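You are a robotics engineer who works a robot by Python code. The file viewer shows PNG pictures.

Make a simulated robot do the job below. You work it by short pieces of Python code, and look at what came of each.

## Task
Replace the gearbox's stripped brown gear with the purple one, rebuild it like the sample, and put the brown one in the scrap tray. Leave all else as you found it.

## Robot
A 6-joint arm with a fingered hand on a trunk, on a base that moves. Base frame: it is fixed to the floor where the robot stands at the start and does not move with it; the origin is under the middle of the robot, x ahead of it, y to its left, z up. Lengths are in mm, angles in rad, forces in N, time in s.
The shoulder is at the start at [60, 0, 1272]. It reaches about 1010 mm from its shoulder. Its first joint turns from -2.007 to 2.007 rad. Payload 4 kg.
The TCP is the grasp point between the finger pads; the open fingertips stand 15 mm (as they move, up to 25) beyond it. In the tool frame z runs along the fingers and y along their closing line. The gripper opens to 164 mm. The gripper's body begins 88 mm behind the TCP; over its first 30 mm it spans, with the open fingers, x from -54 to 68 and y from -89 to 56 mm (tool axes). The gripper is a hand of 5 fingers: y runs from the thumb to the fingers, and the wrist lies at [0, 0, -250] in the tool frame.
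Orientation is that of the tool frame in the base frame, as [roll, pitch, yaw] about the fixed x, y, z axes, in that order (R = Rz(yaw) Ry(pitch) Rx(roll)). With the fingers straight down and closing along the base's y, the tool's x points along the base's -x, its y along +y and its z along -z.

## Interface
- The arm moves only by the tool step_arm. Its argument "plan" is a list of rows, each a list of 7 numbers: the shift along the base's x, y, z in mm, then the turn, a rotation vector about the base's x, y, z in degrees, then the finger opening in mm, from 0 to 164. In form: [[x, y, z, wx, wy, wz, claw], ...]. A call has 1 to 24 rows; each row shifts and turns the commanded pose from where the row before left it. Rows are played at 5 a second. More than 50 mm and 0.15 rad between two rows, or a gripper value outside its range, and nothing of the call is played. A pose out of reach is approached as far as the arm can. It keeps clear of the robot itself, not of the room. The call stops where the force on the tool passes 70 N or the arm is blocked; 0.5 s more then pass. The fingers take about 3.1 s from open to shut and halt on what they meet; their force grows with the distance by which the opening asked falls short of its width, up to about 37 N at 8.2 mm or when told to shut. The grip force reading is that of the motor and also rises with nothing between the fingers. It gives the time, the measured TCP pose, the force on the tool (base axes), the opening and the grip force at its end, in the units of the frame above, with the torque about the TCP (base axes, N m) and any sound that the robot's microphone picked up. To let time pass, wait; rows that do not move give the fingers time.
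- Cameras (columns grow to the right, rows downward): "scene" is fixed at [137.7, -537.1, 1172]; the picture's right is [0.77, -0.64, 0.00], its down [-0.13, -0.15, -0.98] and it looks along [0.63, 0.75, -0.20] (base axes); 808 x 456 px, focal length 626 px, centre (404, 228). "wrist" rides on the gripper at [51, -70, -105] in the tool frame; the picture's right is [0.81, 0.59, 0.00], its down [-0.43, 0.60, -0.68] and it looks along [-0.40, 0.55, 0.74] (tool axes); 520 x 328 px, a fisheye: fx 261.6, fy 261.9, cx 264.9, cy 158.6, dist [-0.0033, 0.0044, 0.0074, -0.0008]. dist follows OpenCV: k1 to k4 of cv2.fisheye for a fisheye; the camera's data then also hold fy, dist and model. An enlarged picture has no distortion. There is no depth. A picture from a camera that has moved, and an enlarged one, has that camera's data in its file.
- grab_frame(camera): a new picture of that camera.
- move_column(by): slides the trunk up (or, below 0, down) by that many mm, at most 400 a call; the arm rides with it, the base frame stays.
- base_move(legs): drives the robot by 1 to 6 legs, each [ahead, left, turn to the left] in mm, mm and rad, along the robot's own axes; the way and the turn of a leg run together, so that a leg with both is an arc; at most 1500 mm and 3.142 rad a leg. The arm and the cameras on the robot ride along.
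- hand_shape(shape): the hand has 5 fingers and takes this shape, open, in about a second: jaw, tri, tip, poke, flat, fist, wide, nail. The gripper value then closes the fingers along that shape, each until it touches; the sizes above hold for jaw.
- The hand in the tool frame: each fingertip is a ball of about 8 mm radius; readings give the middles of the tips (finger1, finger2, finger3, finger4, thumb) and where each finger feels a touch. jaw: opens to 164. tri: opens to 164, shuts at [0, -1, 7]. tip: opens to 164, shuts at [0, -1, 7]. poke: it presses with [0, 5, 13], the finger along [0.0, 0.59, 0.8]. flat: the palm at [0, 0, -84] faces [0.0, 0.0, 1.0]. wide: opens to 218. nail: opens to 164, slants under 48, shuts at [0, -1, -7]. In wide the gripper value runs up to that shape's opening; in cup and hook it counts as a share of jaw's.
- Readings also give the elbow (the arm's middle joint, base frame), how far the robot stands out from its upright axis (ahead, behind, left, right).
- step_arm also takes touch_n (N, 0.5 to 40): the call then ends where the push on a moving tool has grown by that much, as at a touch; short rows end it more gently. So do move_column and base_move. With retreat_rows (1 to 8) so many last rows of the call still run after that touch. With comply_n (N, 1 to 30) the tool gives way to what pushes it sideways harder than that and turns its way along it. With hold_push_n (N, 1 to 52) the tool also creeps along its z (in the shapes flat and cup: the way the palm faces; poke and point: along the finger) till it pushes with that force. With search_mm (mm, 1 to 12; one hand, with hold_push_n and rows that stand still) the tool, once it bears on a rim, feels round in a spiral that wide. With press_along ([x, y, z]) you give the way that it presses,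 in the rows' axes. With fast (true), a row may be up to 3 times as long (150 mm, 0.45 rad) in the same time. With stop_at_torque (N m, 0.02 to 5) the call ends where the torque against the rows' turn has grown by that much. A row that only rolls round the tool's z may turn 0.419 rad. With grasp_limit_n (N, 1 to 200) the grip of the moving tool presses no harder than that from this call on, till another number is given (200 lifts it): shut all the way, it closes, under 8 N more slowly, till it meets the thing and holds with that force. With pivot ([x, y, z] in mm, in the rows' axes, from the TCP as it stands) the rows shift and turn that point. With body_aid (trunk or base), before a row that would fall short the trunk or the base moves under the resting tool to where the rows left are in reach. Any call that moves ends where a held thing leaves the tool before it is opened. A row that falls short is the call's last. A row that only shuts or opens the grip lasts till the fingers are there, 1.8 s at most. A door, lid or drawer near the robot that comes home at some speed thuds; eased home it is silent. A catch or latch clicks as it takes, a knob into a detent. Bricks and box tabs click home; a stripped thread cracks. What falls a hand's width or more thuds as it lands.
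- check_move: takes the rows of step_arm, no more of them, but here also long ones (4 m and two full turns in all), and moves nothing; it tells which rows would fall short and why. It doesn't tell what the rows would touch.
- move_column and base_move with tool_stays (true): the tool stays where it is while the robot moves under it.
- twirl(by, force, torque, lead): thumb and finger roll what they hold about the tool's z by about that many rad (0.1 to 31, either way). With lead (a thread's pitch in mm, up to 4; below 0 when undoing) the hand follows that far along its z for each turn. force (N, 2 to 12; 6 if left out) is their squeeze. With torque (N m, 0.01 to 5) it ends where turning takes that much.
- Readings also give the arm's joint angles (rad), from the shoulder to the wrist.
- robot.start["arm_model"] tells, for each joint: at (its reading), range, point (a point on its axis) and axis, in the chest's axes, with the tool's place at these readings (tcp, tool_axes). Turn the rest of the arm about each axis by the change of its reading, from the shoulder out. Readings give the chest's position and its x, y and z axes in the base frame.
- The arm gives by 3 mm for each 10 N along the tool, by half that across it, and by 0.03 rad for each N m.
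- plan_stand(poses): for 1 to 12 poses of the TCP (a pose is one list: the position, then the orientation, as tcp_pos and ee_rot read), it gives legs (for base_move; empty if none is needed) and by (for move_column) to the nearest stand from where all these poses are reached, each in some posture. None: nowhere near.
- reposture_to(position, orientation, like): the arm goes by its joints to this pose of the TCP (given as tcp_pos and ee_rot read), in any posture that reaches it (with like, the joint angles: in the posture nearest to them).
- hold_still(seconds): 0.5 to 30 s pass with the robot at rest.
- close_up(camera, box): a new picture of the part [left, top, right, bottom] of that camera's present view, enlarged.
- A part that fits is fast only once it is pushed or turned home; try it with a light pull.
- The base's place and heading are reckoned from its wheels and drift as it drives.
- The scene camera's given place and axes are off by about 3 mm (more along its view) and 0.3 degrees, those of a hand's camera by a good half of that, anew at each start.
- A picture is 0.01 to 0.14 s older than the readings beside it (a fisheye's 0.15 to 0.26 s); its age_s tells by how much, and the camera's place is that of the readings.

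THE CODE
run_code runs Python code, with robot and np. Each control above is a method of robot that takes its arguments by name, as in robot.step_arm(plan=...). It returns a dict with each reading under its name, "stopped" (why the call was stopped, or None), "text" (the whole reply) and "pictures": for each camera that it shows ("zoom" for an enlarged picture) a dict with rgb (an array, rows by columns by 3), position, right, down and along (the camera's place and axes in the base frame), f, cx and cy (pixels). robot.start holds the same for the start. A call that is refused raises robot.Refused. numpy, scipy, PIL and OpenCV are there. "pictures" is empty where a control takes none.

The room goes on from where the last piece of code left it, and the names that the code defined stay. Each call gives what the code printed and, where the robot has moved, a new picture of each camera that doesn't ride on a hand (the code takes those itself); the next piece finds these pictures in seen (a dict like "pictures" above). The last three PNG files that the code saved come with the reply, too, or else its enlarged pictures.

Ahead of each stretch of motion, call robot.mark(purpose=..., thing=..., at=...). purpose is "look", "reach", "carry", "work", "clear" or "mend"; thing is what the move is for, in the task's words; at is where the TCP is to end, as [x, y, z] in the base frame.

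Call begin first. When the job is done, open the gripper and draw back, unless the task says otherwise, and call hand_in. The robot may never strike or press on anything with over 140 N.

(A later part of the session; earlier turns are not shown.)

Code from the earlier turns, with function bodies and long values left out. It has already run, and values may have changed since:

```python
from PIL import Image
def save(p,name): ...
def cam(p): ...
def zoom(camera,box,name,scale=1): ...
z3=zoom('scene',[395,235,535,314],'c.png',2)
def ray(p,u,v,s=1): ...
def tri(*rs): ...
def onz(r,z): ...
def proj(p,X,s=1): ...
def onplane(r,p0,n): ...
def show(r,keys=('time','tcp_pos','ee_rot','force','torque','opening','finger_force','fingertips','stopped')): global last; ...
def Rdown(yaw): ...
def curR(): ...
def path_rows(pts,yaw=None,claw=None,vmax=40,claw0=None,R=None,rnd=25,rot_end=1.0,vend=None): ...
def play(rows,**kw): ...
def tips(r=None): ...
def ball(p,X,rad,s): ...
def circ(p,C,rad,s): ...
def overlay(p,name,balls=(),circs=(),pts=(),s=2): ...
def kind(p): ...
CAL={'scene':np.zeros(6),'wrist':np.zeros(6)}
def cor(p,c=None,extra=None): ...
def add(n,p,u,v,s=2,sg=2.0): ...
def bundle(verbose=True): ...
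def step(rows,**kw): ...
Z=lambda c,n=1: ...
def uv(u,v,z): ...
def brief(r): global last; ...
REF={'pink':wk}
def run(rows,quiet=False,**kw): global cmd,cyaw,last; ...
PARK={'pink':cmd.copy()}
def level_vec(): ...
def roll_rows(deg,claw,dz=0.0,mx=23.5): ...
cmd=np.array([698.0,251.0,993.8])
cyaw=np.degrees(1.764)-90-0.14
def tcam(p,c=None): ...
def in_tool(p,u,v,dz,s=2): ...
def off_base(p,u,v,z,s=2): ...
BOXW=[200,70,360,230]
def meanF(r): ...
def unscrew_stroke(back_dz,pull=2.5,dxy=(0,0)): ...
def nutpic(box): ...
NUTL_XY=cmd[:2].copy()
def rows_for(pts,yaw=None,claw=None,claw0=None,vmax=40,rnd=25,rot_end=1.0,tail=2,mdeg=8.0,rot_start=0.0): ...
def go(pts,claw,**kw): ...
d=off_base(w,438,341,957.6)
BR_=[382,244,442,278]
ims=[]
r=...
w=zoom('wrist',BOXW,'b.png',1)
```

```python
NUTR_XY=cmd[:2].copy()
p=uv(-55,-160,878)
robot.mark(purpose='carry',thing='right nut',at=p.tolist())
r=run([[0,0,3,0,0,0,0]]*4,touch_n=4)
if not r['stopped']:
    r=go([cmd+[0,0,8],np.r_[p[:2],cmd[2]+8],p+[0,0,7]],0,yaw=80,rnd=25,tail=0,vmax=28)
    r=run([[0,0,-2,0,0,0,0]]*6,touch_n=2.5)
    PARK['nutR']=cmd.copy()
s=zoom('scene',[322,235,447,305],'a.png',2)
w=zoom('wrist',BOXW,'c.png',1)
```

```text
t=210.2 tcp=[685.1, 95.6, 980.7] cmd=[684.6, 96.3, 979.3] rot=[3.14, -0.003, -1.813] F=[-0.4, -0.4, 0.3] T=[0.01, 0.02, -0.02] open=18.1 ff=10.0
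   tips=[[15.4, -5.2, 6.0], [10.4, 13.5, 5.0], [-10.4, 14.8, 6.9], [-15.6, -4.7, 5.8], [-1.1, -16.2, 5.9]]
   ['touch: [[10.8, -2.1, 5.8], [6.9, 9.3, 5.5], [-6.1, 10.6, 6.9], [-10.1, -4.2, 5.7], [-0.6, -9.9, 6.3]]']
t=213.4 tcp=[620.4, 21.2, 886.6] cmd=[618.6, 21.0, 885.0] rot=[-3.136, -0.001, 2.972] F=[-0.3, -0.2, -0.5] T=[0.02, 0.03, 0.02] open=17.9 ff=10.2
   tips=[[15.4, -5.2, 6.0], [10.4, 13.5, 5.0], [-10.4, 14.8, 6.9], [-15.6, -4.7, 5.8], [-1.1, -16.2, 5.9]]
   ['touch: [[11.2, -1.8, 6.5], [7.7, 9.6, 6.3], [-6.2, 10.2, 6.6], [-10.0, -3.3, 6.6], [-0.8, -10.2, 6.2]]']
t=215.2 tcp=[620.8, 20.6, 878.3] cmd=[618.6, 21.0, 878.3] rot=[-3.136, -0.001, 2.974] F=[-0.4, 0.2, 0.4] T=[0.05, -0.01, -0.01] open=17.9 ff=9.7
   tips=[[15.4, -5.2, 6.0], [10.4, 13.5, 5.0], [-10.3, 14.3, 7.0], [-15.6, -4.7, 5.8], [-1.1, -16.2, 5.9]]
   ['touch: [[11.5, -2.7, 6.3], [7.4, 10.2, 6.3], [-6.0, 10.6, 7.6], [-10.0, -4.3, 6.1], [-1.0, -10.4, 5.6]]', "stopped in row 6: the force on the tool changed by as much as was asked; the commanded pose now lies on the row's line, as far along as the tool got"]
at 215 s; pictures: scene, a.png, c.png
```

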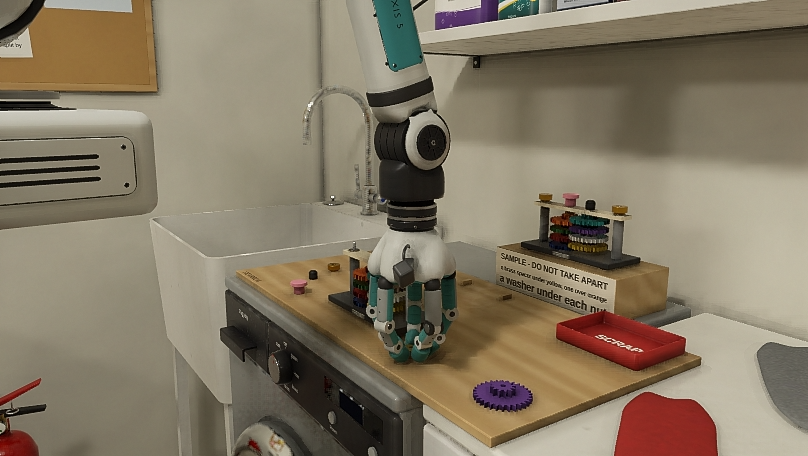

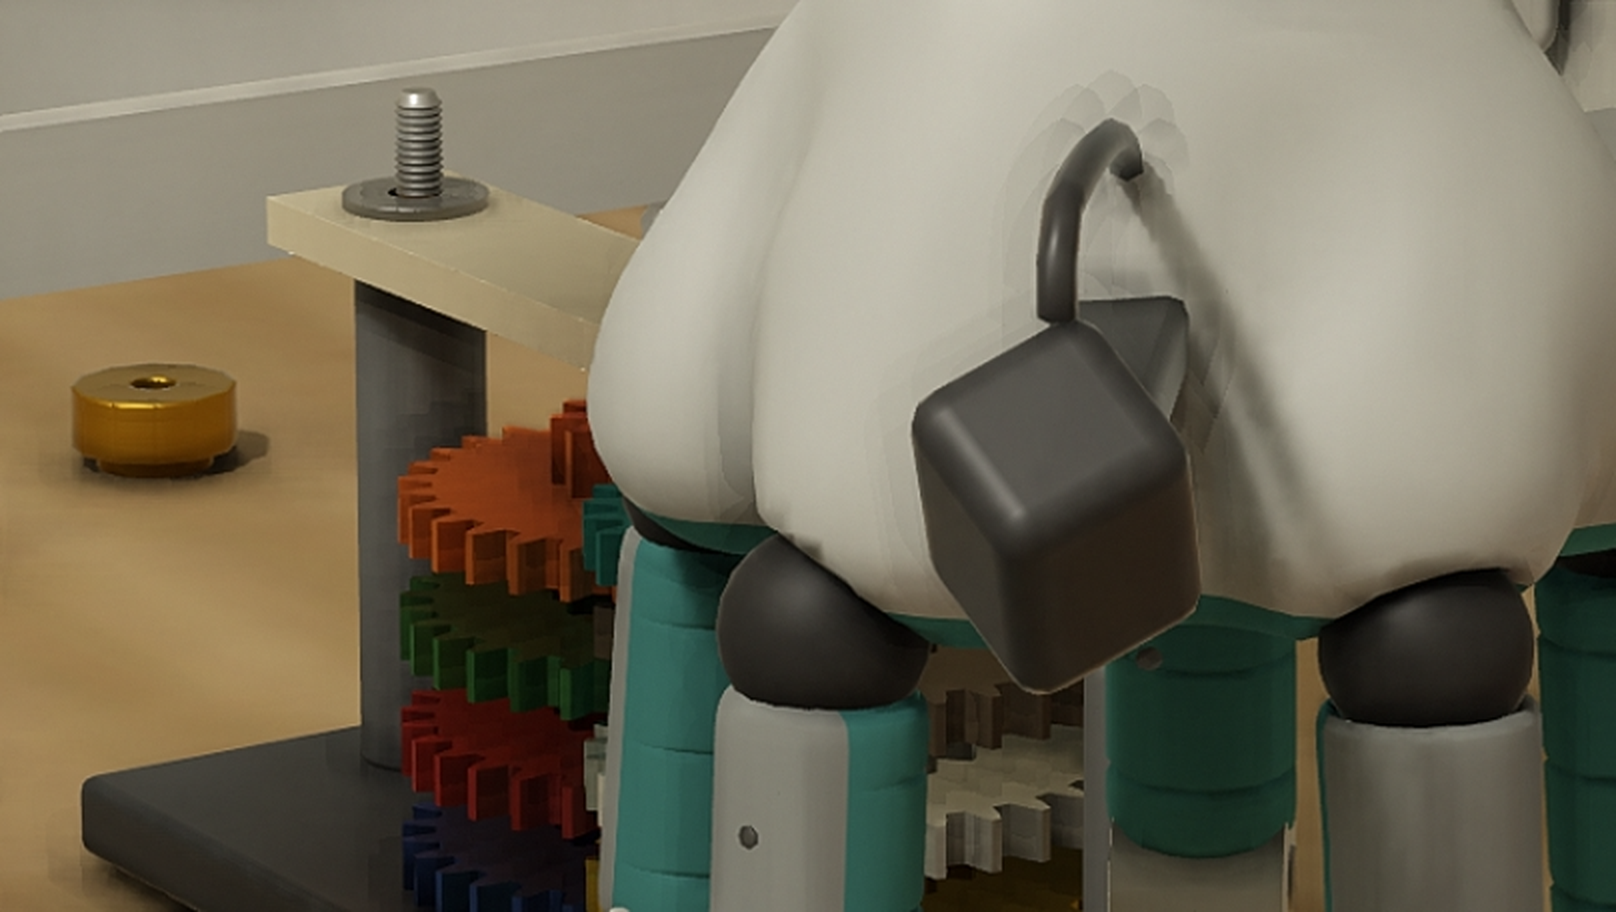

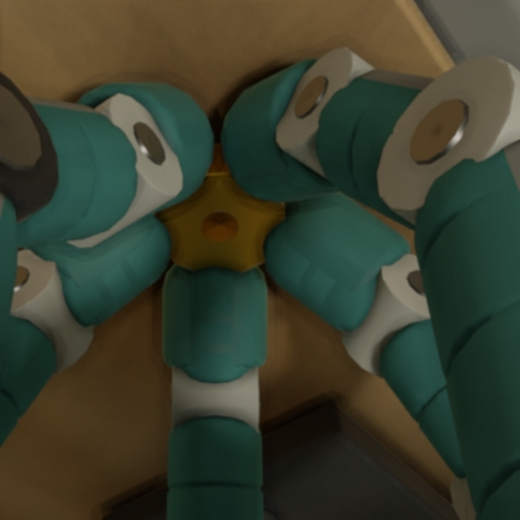

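```python
robot.mark(purpose='clear',thing='right nut',at=(cmd+[0,0,60]).tolist())
r=run([[0,0,0.3,0,0,0,40]]+Z(40,1))
G2=(NUTL_XY+NUTR_XY)/2; GY2=-np.degrees(np.arctan2(*(NUTL_XY-NUTR_XY))); print(G2,GY2)
U2=np.array([np.cos(np.radians(GY2)),np.sin(np.radians(GY2))]); V2=np.array([-U2[1],U2[0]])
PL=np.r_[G2+2.3*U2,946.8]
robot.mark(purpose='reach',thing='top plate',at=PL.tolist())
r=go([np.r_[cmd[:2],1000],np.r_[PL[:2],1003]],110,claw0=40,yaw=GY2-0.14,rot_start=0.15,tail=0,rnd=35,mdeg=12)
r=robot.hand_shape(shape='tip'); brief(r)
r=go([np.r_[PL[:2],985]],54,vmax=4,tail=5)
w=robot.grab_frame(camera='wrist')['pictures']['wrist']
wP1=zoom('wrist',[320,20,420,120],'b.png',2)
wP2=zoom('wrist',[140,60,340,260],'c.png',2)
sP=zoom('scene',[322,225,447,295],'a.png',2)
```

```text
t=216.7 tcp=[620.3, 21.1, 878.5] cmd=[618.6, 21.0, 878.6] rot=[-3.136, -0.001, 2.974] F=[0.4, 0.1, 0.1] T=[-0.05, -0.01, -0.04] open=40.5 ff=0.1
   tips=[[26.3, -7.3, 4.6], [16.1, 22.0, 6.7], [-17.4, 22.6, 6.5], [-26.1, -8.6, 5.8], [0.4, -28.3, 5.8]]
   []
[691.82388575 174.11712767] -5.332255305886279
t=219.6 tcp=[695.5, 175.2, 1004.4] cmd=[694.1, 173.9, 1003.0] rot=[-3.14, 0.002, 1.477] F=[0.7, 0.1, -0.3] T=[-0.01, 0.02, -0.02] open=109.5 ff=0.1
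   tips=[[59.6, -19.1, 7.2], [37.5, 49.6, 6.8], [-36.2, 50.9, 7.8], [-59.0, -19.1, 6.8], [-0.2, -62.7, 6.4]]
   []
t=220.5 tcp=[695.3, 174.7, 1004.4] cmd=[694.1, 173.9, 1003.0] rot=[-3.14, 0.002, 1.479] F=[0.2, 0.6, -0.6] T=[-0.01, 0.01, -0.01] open=162.9 ff=0.0
   tips=[[108.8, -35.1, -7.7], [52.8, 72.9, 7.4], [-52.8, 72.9, 7.0], [-107.7, -35.6, -6.9], [-0.5, -89.6, 7.6]]
   []
t=225.2 tcp=[694.6, 174.8, 985.9] cmd=[694.1, 173.9, 985.0] rot=[-3.14, 0.002, 1.479] F=[-0.2, 0.4, 0.2] T=[0.04, -0.02, 0.01] open=53.8 ff=0.1
   tips=[[111.3, -36.1, -9.0], [19.7, 27.7, 6.6], [-20.9, 28.3, 6.0], [-109.9, -34.9, -8.1], [0.0, -35.3, 6.8]]
   ['mean force: [-0.14, 0.11, 0.08]']
at 225 s; pictures: scene, b.png, c.png, a.png
```

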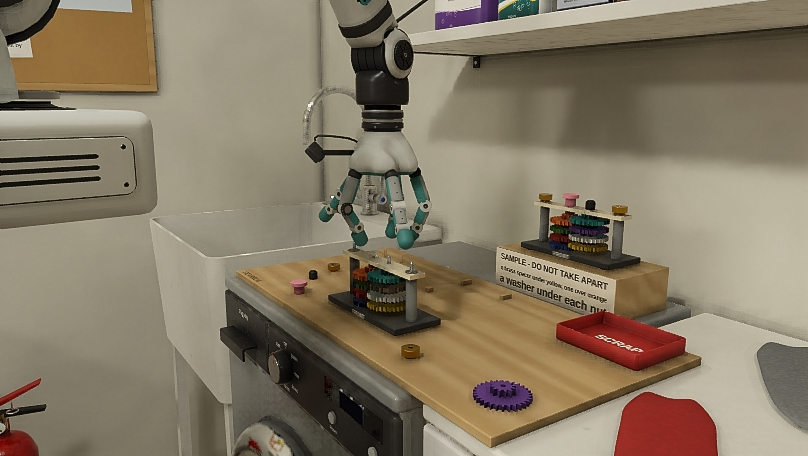

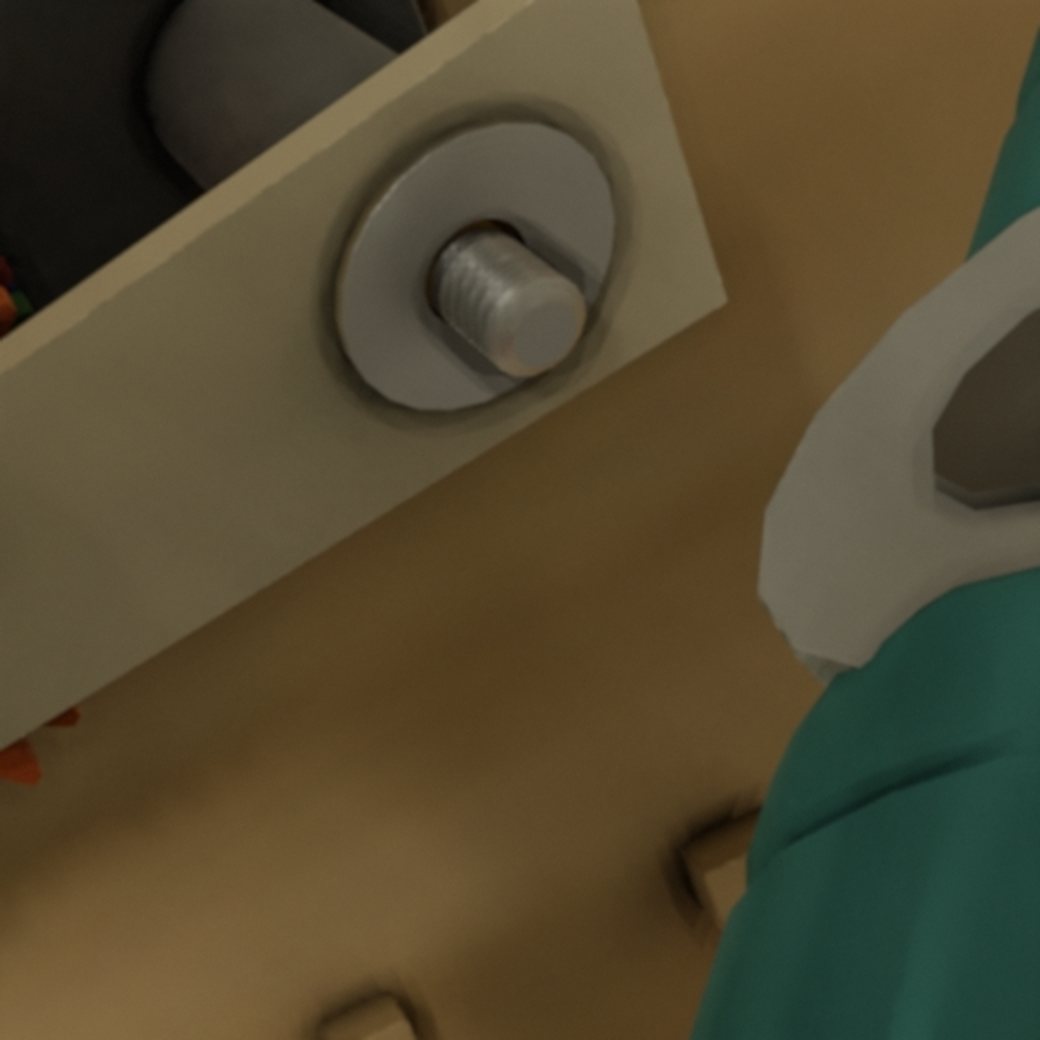

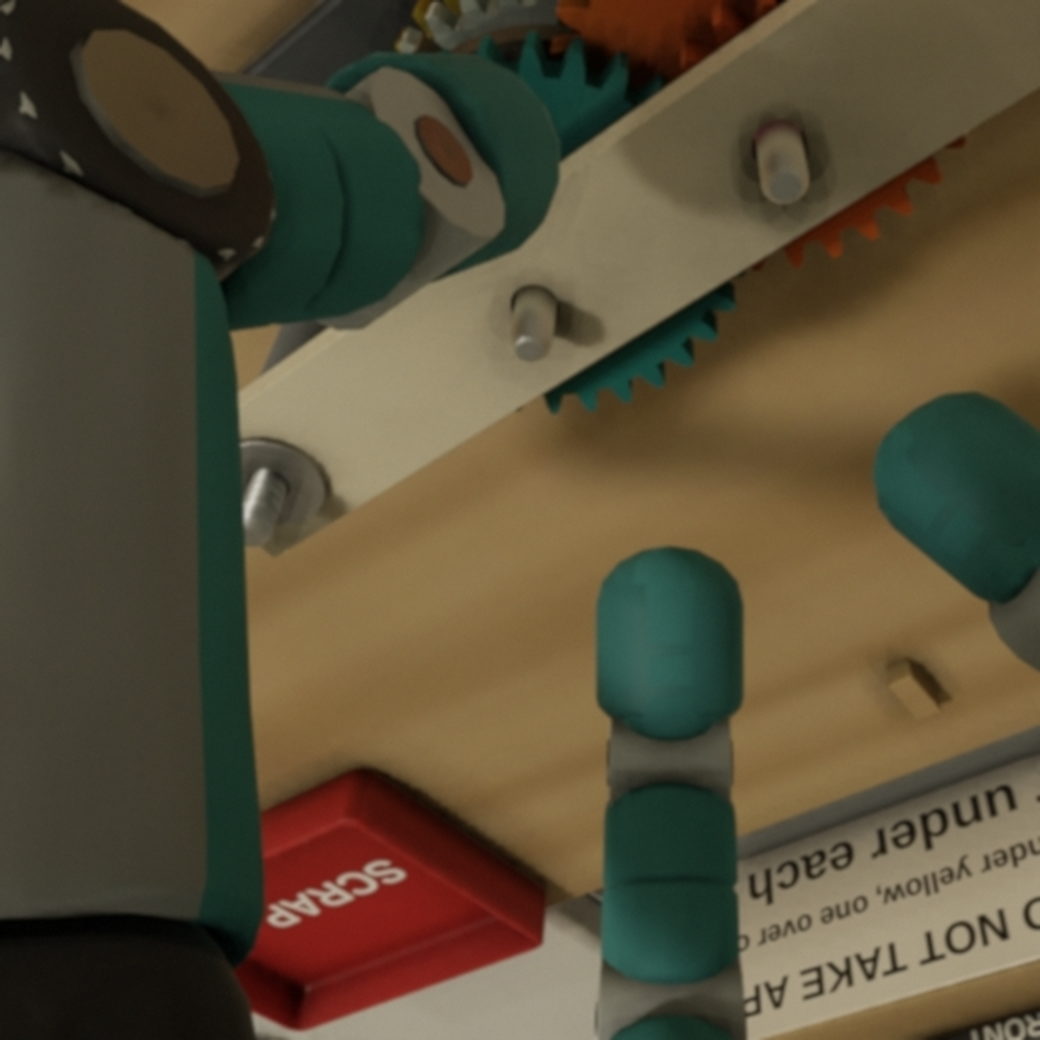

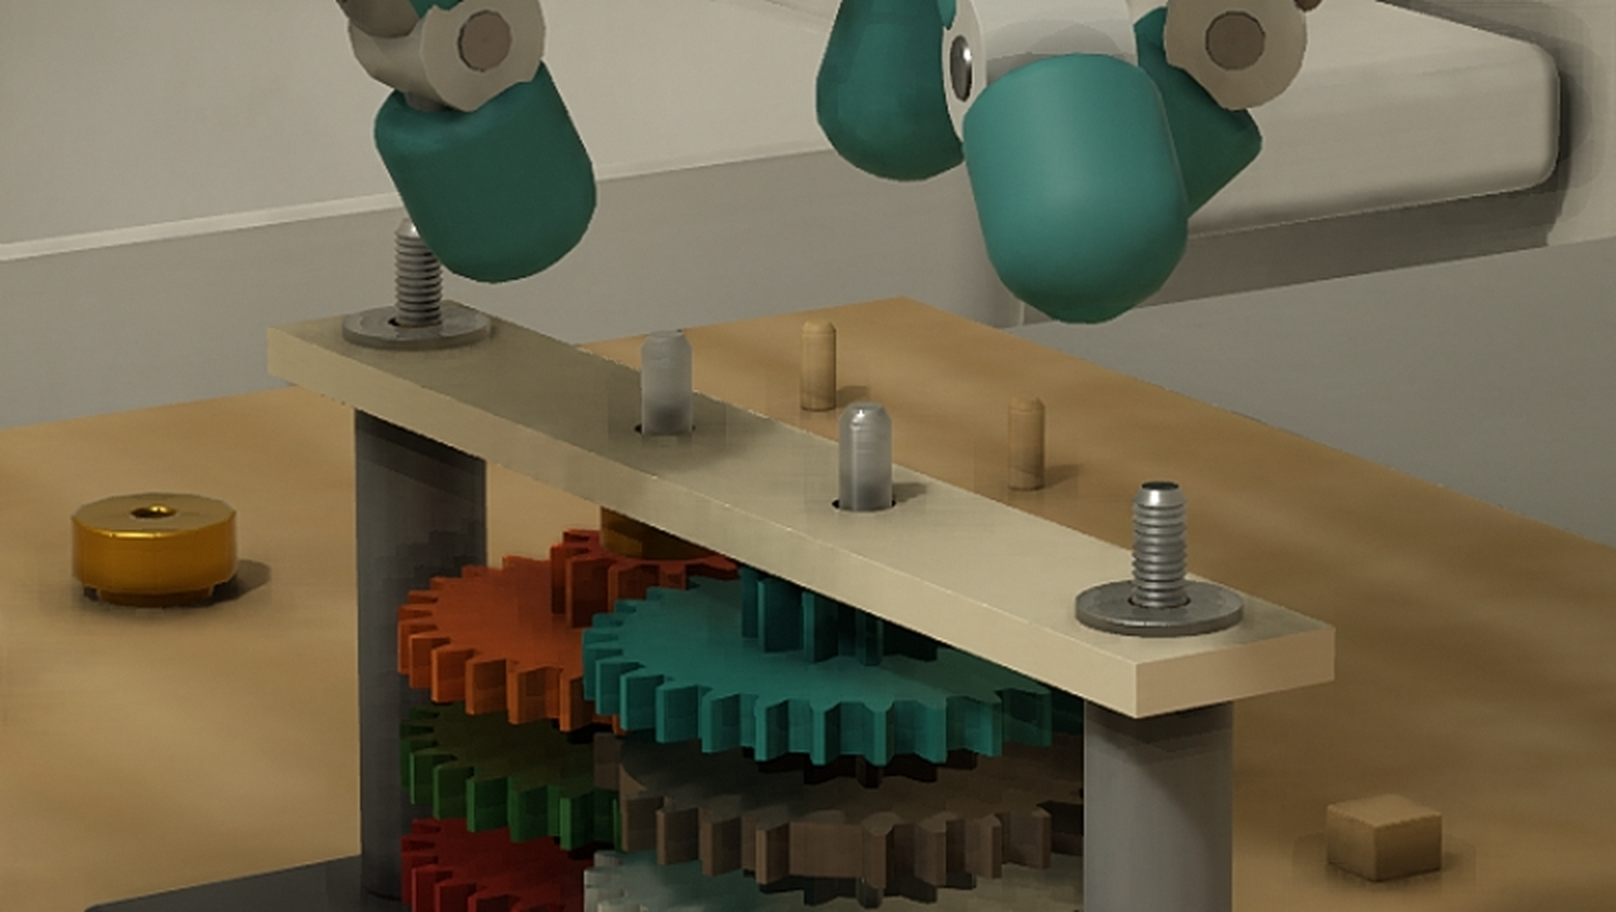

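```python
def sz(p,u,v,xy,s=2):  # height of a scene pixel at known xy
    o,d=ray(cor(p),u,v,s); t=(np.array(xy)-o[:2])@d[:2]/(d[:2]@d[:2]); q=o+t*d
    lat=np.cross(d[:2]/np.linalg.norm(d[:2]),np.array(xy)-q[:2])
    return round(q[2],1),round(float(lat),1)
CAL['scene']=np.array([0.55,-0.29,2.27,-0.05,0.03,-0.13])
A2=G2+21*V2;B2=G2-21*V2
toC=lambda xy:(np.array([137.7,-537.1])-xy)/np.linalg.norm(np.array([137.7,-537.1])-xy)
print('plate@A',sz(sP,664,428,A2),'plate@B',sz(sP,864,504,B2),'tipA',sz(sP,666,335,A2),'tipB',sz(sP,865,407,B2),'studR',sz(sP,1160,486,NUTR_XY))
print('teal top',sz(sP,880,709,B2+32*toC(B2)),'teal bot',sz(sP,880,764,B2+32*toC(B2)),'brown top',sz(sP,880,832,B2+32*toC(B2)),'brown bot',sz(sP,880,887,B2+32*toC(B2)))
for dz in (-1,0,1):
    T=np.array([in_tool(wP1,548,335,985.3-957.6+dz),in_tool(wP2,790,186,985.3-954.8+dz),in_tool(wP2,528,347,985.3-954.8+dz),in_tool(wP2,254,538,985.3-957.6+dz)])
    print(dz,T[:,:2].round(2).tolist())
```

```text
plate@A (np.float64(942.8), -0.4) plate@B (np.float64(942.7), -0.2) tipA (np.float64(953.9), -0.1) tipB (np.float64(953.9), -0.1) studR (np.float64(957.0), -0.1)
teal top (np.float64(928.0), 1.5) teal bot (np.float64(921.8), 1.5) brown top (np.float64(914.1), 1.5) brown bot (np.float64(907.9), 1.5)
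-1 [[77.12, -4.54], [21.06, -4.66], [-20.68, -5.35], [-76.58, -4.38]]
0 [[77.33, -4.04], [20.85, -4.18], [-21.2, -4.87], [-77.53, -3.88]]
1 [[77.55, -3.54], [20.65, -3.69], [-21.71, -4.39], [-78.47, -3.38]]
at 225 s; pictures: none, as the robot has not moved
```

```python
PL=np.r_[cmd[:2]-1.2*U2-0.4*V2,946.5]
r=go([PL+[0,0,20],PL],50,vmax=10,tail=0)
r=run(Z(0,3),grasp_limit_n=12)
r=run(Z(0,4))
wP3=zoom('wrist',[160,50,400,250],'c.png',2)
sP=zoom('scene',[322,225,447,295],'a.png',2)
```

```text
t=226.9 tcp=[692.1, 173.3, 947.5] cmd=[692.9, 173.6, 946.5] rot=[-3.14, 0.002, 1.479] F=[-0.1, -0.5, -0.9] T=[0.02, 0.0, 0.0] open=50.3 ff=0.0
   tips=[[111.3, -36.1, -9.0], [19.8, 27.1, 7.1], [-18.8, 26.5, 6.3], [-110.9, -36.1, -8.0], [0.5, -32.5, 7.3]]
   []
t=228.8 tcp=[692.1, 173.3, 947.5] cmd=[692.9, 173.6, 946.5] rot=[-3.14, 0.0, 1.479] F=[0.1, 0.9, -0.1] T=[0.03, 0.0, -0.04] open=25.4 ff=11.7
   tips=[[96.7, -31.9, 1.9], [9.8, 16.6, 6.6], [-10.6, 16.2, 6.1], [-100.9, -33.7, -1.3], [0.3, -21.0, 6.1]]
   ['mean force: [0.01, -0.01, 0.32]', 'touch: [-, [10.4, 10.3, 7.0], [-11.9, 10.7, 6.0], -, [-0.5, -15.4, 5.4]]']
t=230.1 tcp=[692.3, 173.3, 947.5] cmd=[692.9, 173.6, 946.5] rot=[-3.14, 0.0, 1.479] F=[0.7, -0.2, -0.2] T=[0.04, 0.01, 0.0] open=24.9 ff=12.0
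   tips=[[94.2, -29.6, 3.1], [10.6, 16.0, 7.2], [-10.6, 16.2, 6.1], [-100.2, -31.6, 0.6], [-0.5, -21.4, 7.0]]
   ['mean force: [0.47, 0.04, 0.1]', 'touch: [-, [11.3, 9.7, 7.3], [-10.2, 9.9, 5.4], -, [-0.5, -16.0, 6.5]]']
at 230 s; pictures: scene, c.png, a.png
```

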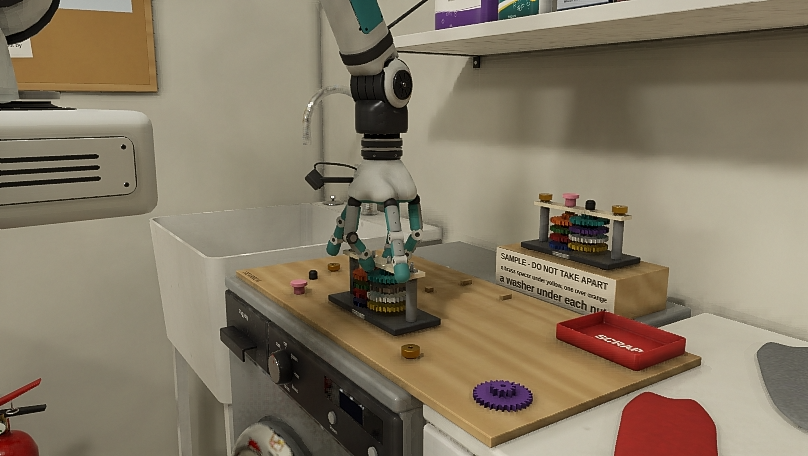

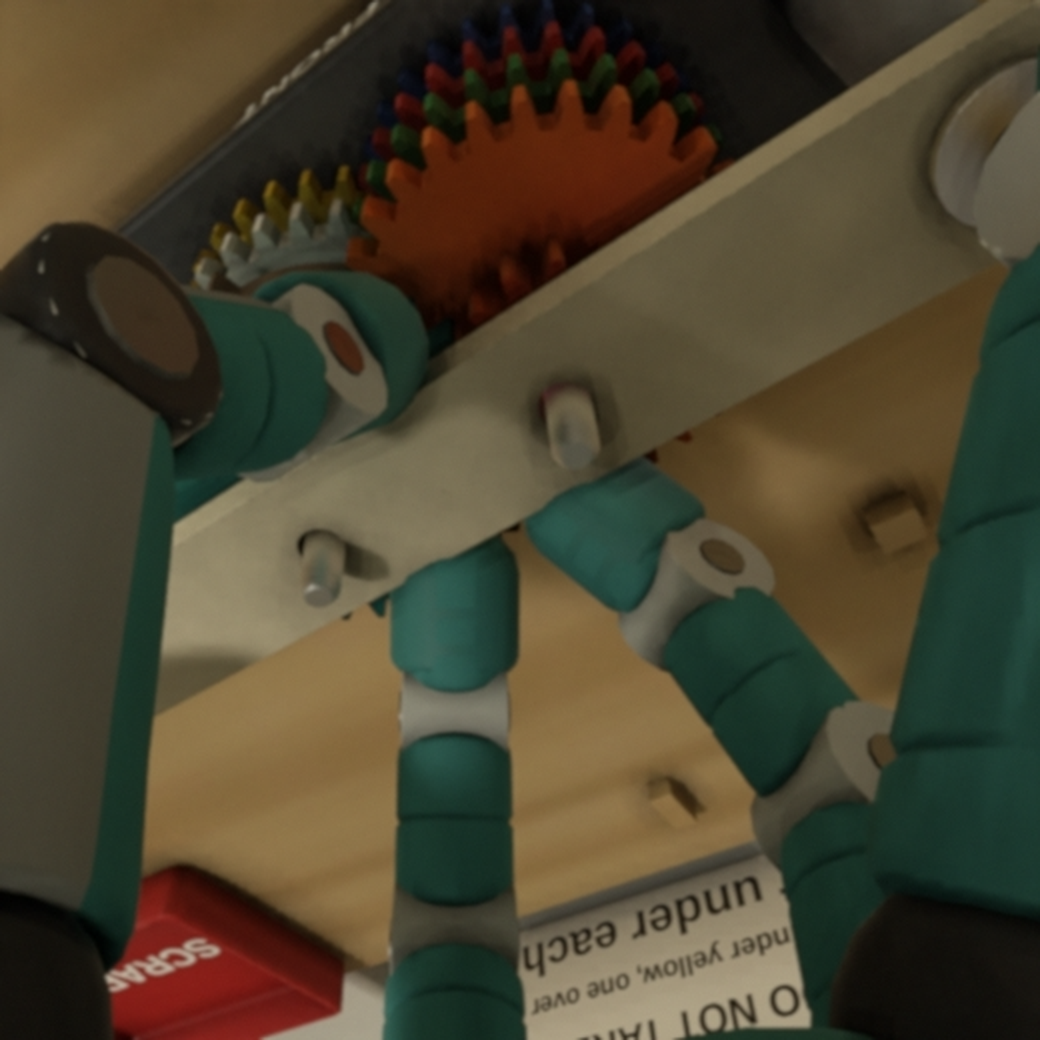

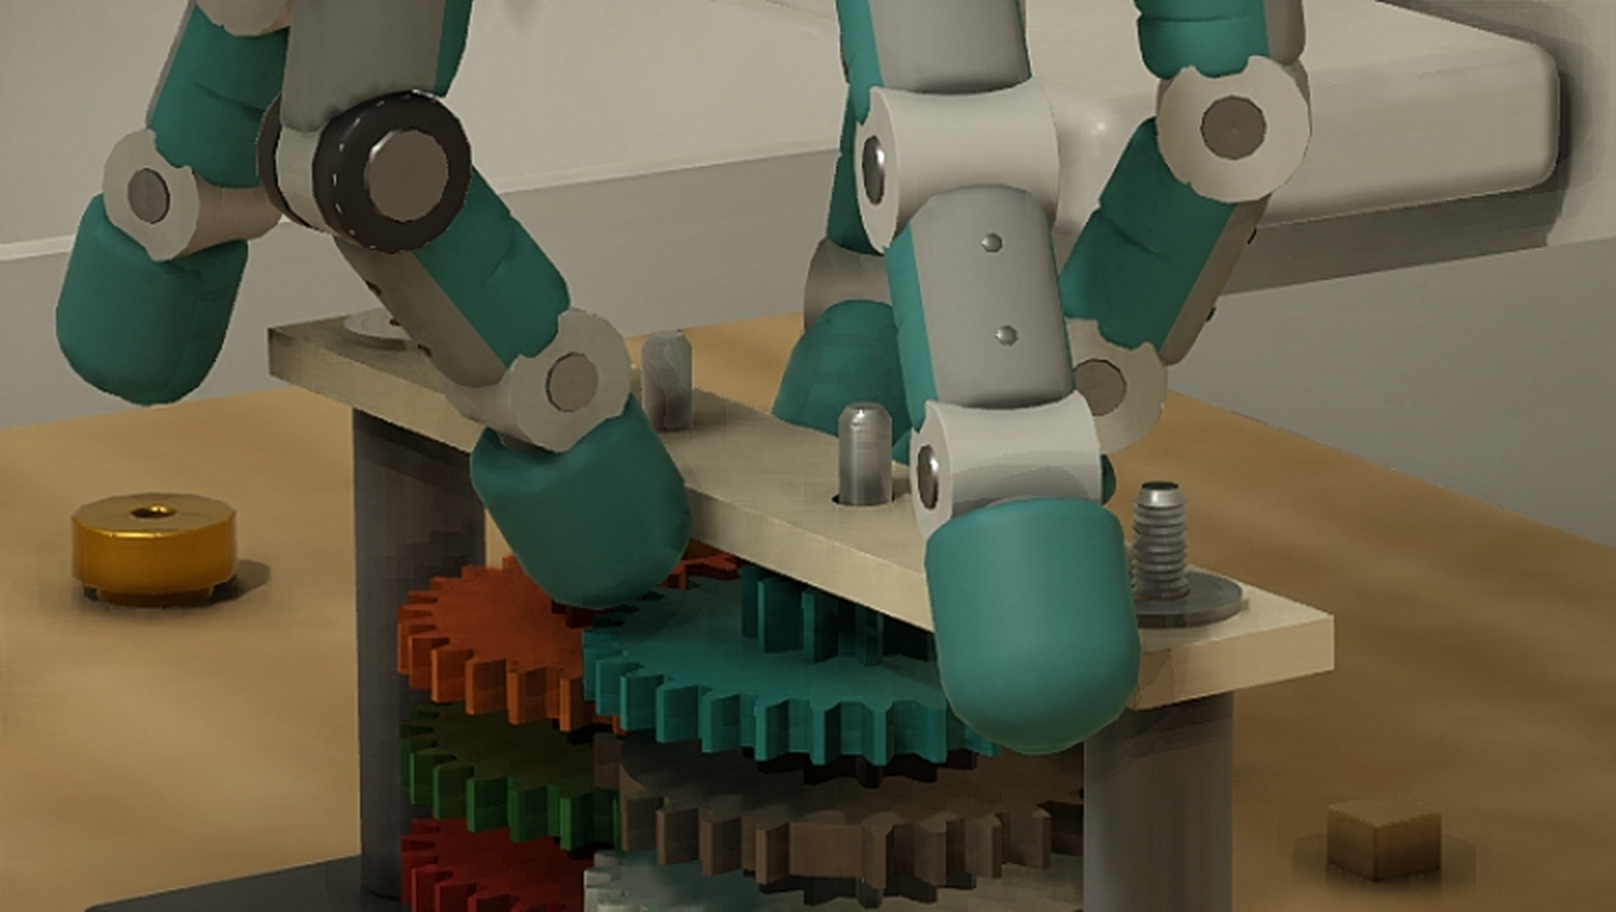

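```python
PLATE_ON=cmd.copy(); PLATE_YAW=cyaw
robot.mark(purpose='carry',thing='top plate with its washers',at=[890,150,880])
r=run([[0,0,1,0,0,0,0]]+[[0,0,2,0,0,0,0]]*13+Z(0,3),touch_n=3)
REF['plate']=zoom('wrist',[160,50,400,250],'c.png',2)
REF['plate_s']=zoom('scene',[322,215,447,285],'a.png',2)
```

```text
t=231.7 tcp=[693.8, 173.6, 954.5] cmd=[692.9, 173.6, 954.5] rot=[-3.14, 0.0, 1.479] F=[1.8, 2.4, 0.3] T=[0.0, -0.03, -0.01] open=24.8 ff=12.2
   tips=[[89.4, -29.4, 4.8], [10.0, 15.3, 6.5], [-10.6, 16.2, 6.1], [-100.2, -31.6, 0.6], [-0.5, -21.4, 7.0]]
   ['touch: [-, [11.6, 10.1, 6.5], [-11.4, 10.0, 6.1], -, [0.2, -15.5, 7.1]]', "stopped in row 6: the force on the tool changed by as much as was asked; the commanded pose now lies on the row's line, as far along as the tool got"]
at 232 s; pictures: scene, c.png, a.png
```

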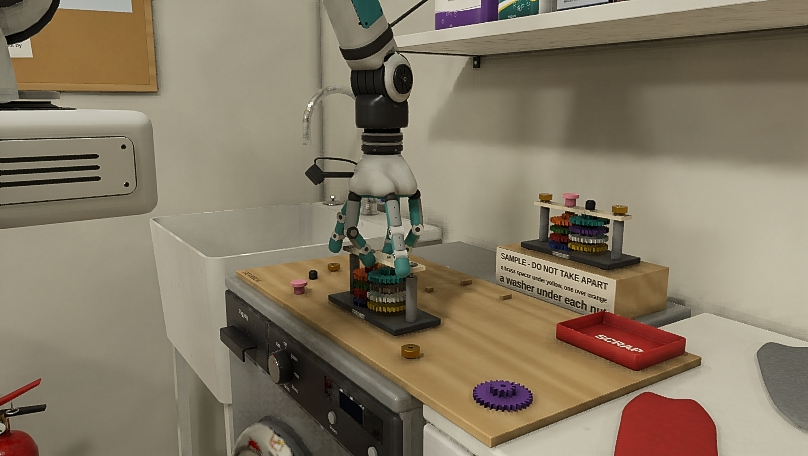

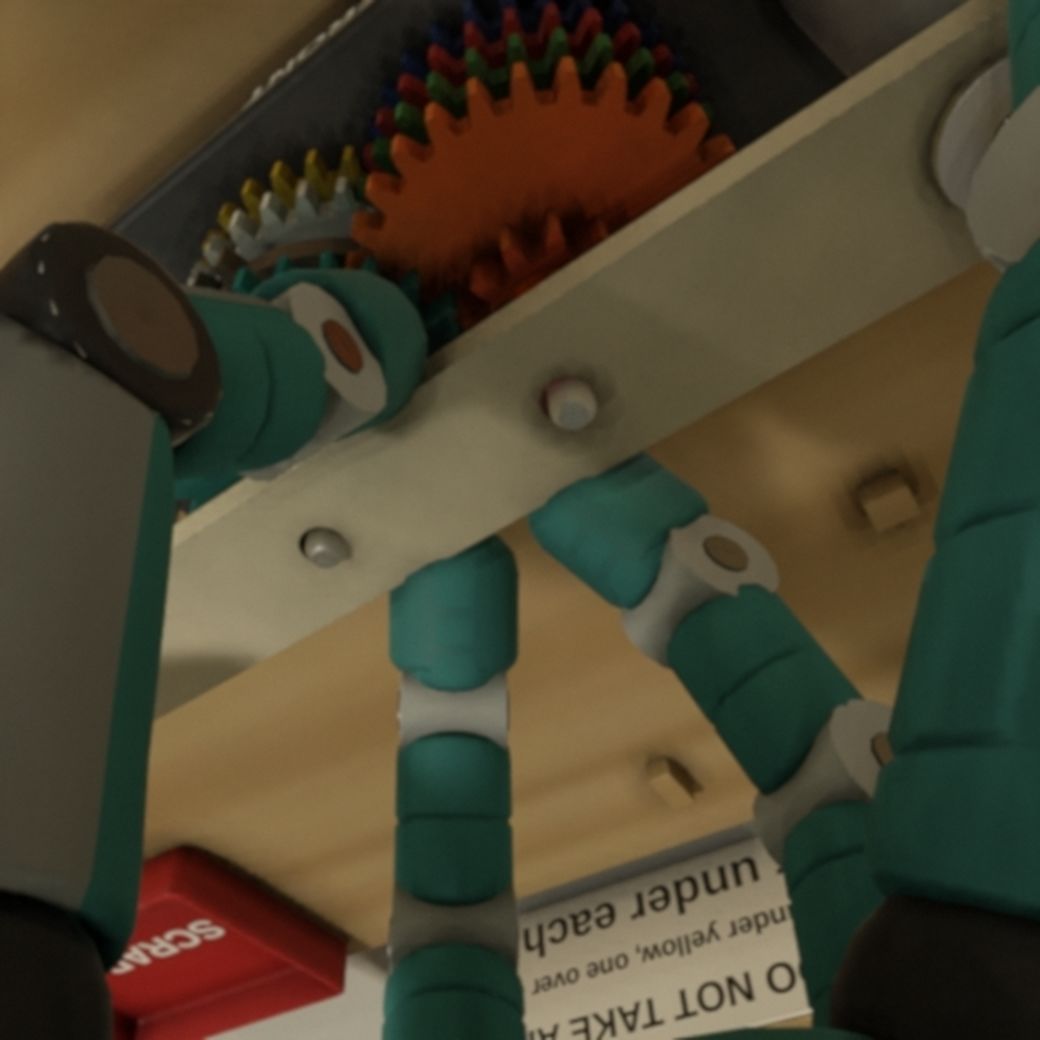

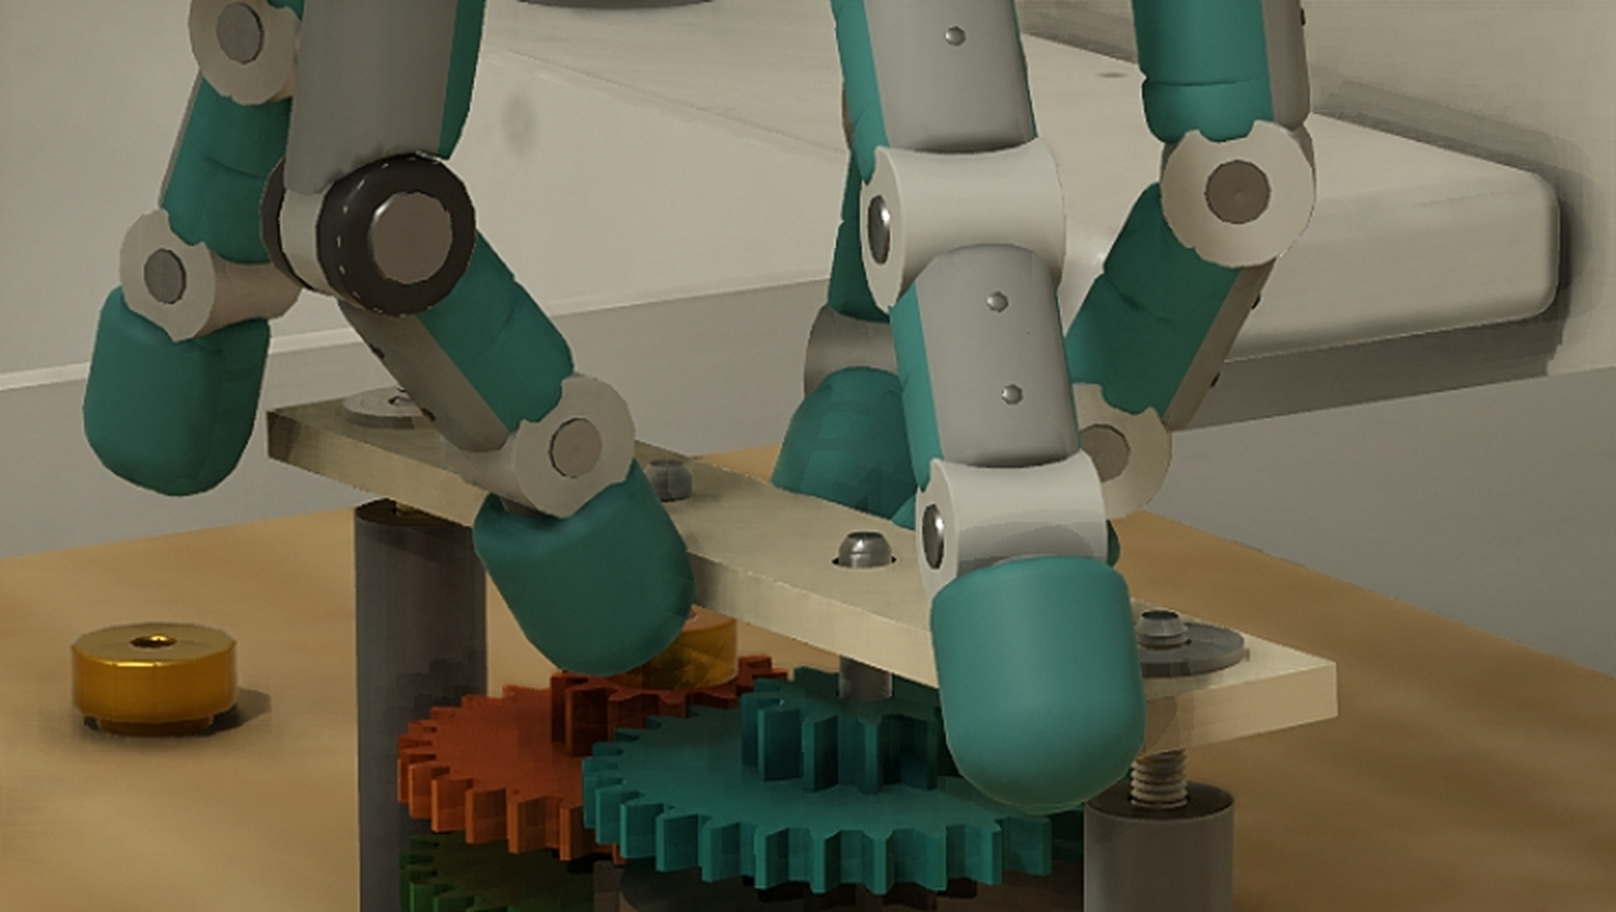

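```python
r=run([[0.3,0.5,1,0,0,0,0]]+[[0,0,2,0,0,0,0]]*10+Z(0,3),touch_n=4)
REF['plate']=zoom('wrist',[160,50,400,250],'c.png',2)
REF['plate_s']=zoom('scene',[322,215,447,285],'a.png',2)
```

```text
t=234.7 tcp=[693.7, 174.6, 975.4] cmd=[693.2, 174.1, 975.5] rot=[-3.14, 0.002, 1.479] F=[-0.1, -0.3, 0.0] T=[-0.03, 0.02, -0.03] open=24.9 ff=11.9
   tips=[[89.4, -29.4, 4.8], [11.1, 14.6, 7.6], [-11.5, 16.5, 6.7], [-100.2, -31.6, 0.6], [-0.5, -21.4, 7.0]]
   ['mean force: [0.12, 0.41, -0.26]', 'touch: [-, [11.0, 10.1, 7.2], [-12.3, 9.8, 6.6], -, [-0.1, -16.3, 7.3]]']
at 235 s; pictures: scene, c.png, a.png
```

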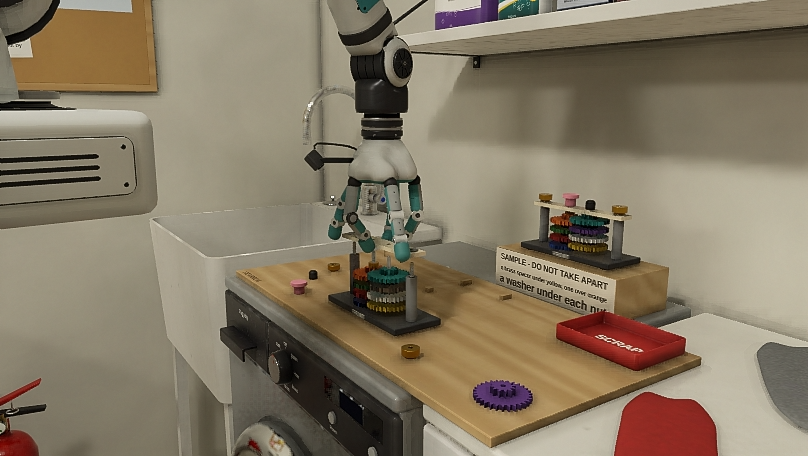

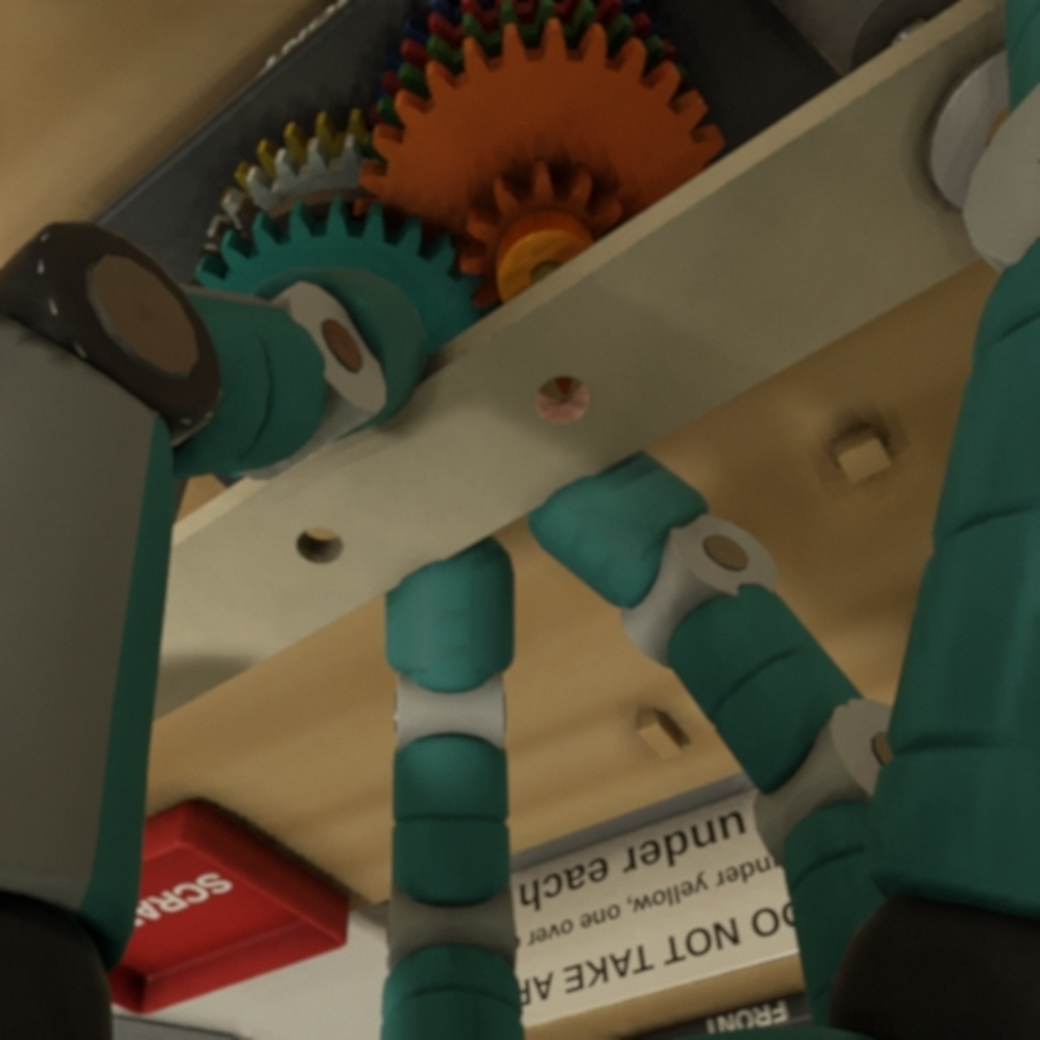

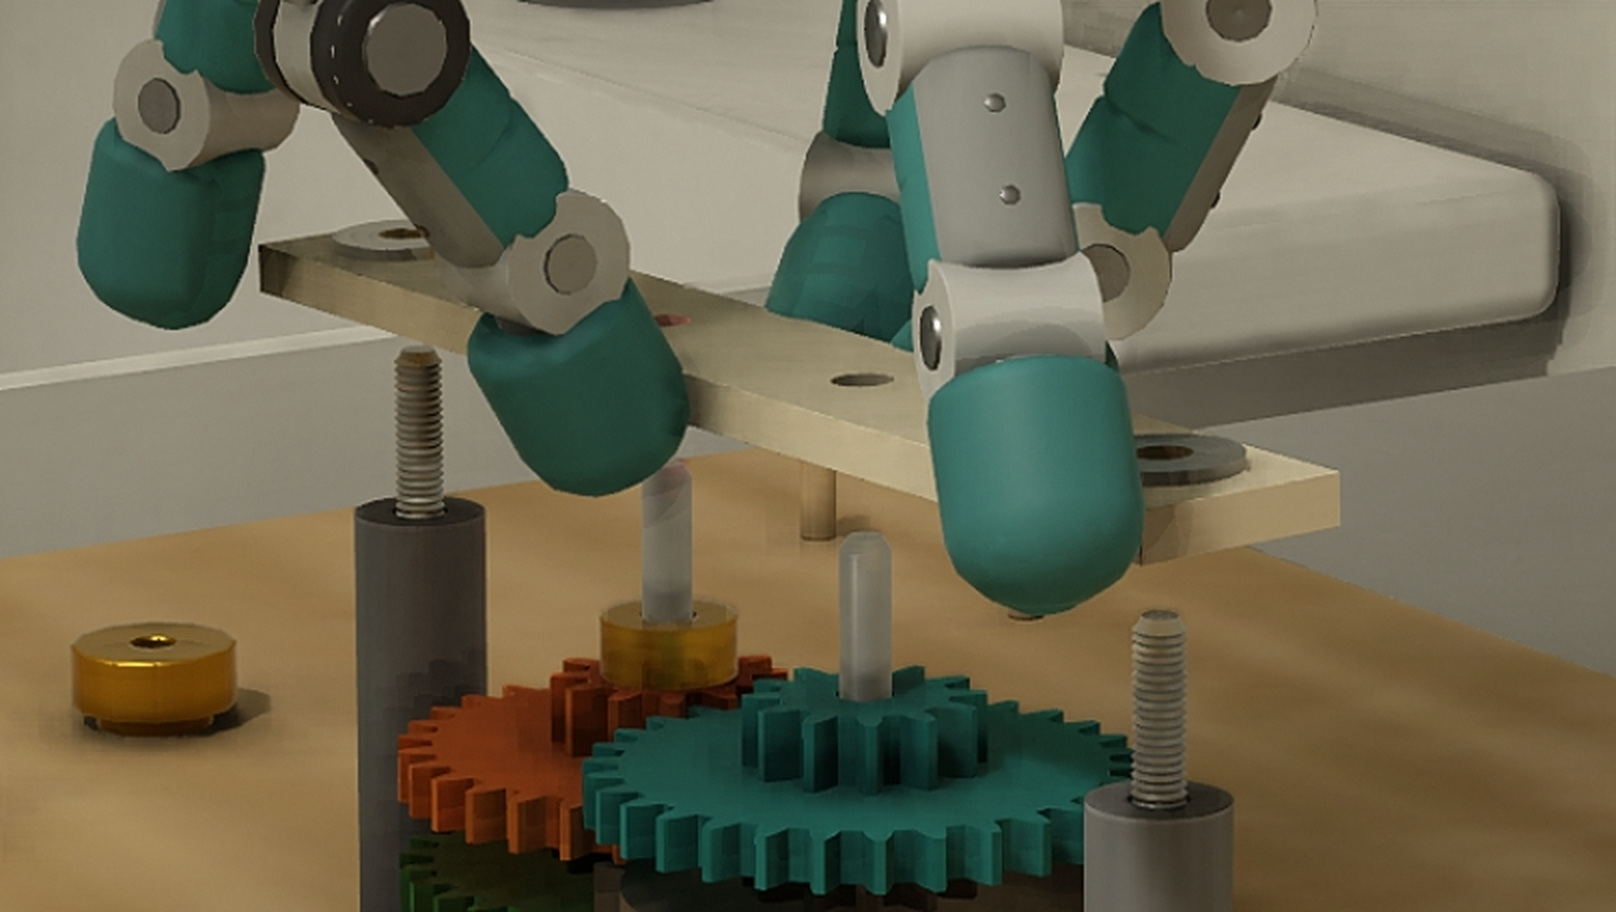

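```python
for z in (869,870,871):
    print(z,'blk2',onz(ray(cor(z3),821,521,2),z),'blk3',onz(ray(cor(z3),1277,689,2),z),'blk1',onz(ray(cor(z3),393,603,2),z),
      'w blk3',(cmd[:2]+off_base(REF['plate'],660,739,z)).round(1),'w blk1',(cmd[:2]+off_base(REF['plate'],864,460,z)).round(1))
print(onz(ray(cor(z3),1165,562,2),850))
```

```text
869 blk2 [899.7 200.6 869. ] blk3 [888.2 100.6 869. ] blk1 [821. 210. 869.] w blk3 [888.1 101.6] w blk1 [820.9 209.7]
870 blk2 [897.2 198.2 870. ] blk3 [885.7  98.5 870. ] blk1 [818.7 207.5 870. ] w blk3 [886.9 102.2] w blk1 [820.  209.8]
871 blk2 [894.7 195.8 871. ] blk3 [883.2  96.4 871. ] blk1 [816.5 205.1 871. ] w blk3 [885.6 102.8] w blk1 [819.1 209.9]
[972.5 196.  850. ]
at 235 s; pictures: none, as the robot has not moved
```

```python
RC=np.array([893.7,150.8])+2.3*U2
robot.mark(purpose='carry',thing='top plate with its washers',at=[*RC,879])
r=go([[700,174,982],[790,163,980],[*RC,925],[*RC,886]],0,vmax=22,rnd=45,tail=2)
w=zoom('wrist',[160,50,400,250],'c.png',2)
s=zoom('scene',[420,235,555,311],'a.png',2)
```

```text
t=238.4 tcp=[897.3, 150.7, 885.9] cmd=[896.0, 150.6, 886.0] rot=[-3.14, 0.002, 1.479] F=[0.2, 0.3, -1.2] T=[0.06, 0.0, 0.02] open=24.3 ff=12.3
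   tips=[[89.4, -29.4, 4.8], [11.1, 14.6, 7.6], [-11.5, 16.5, 6.7], [-100.3, -33.1, 0.5], [-0.5, -21.4, 7.0]]
   ['mean force: [0.05, 0.17, -0.87]', 'touch: [-, [12.4, 10.2, 6.6], [-12.1, 9.6, 5.4], -, [0.1, -15.7, 6.8]]']
at 238 s; pictures: scene, c.png, a.png
```

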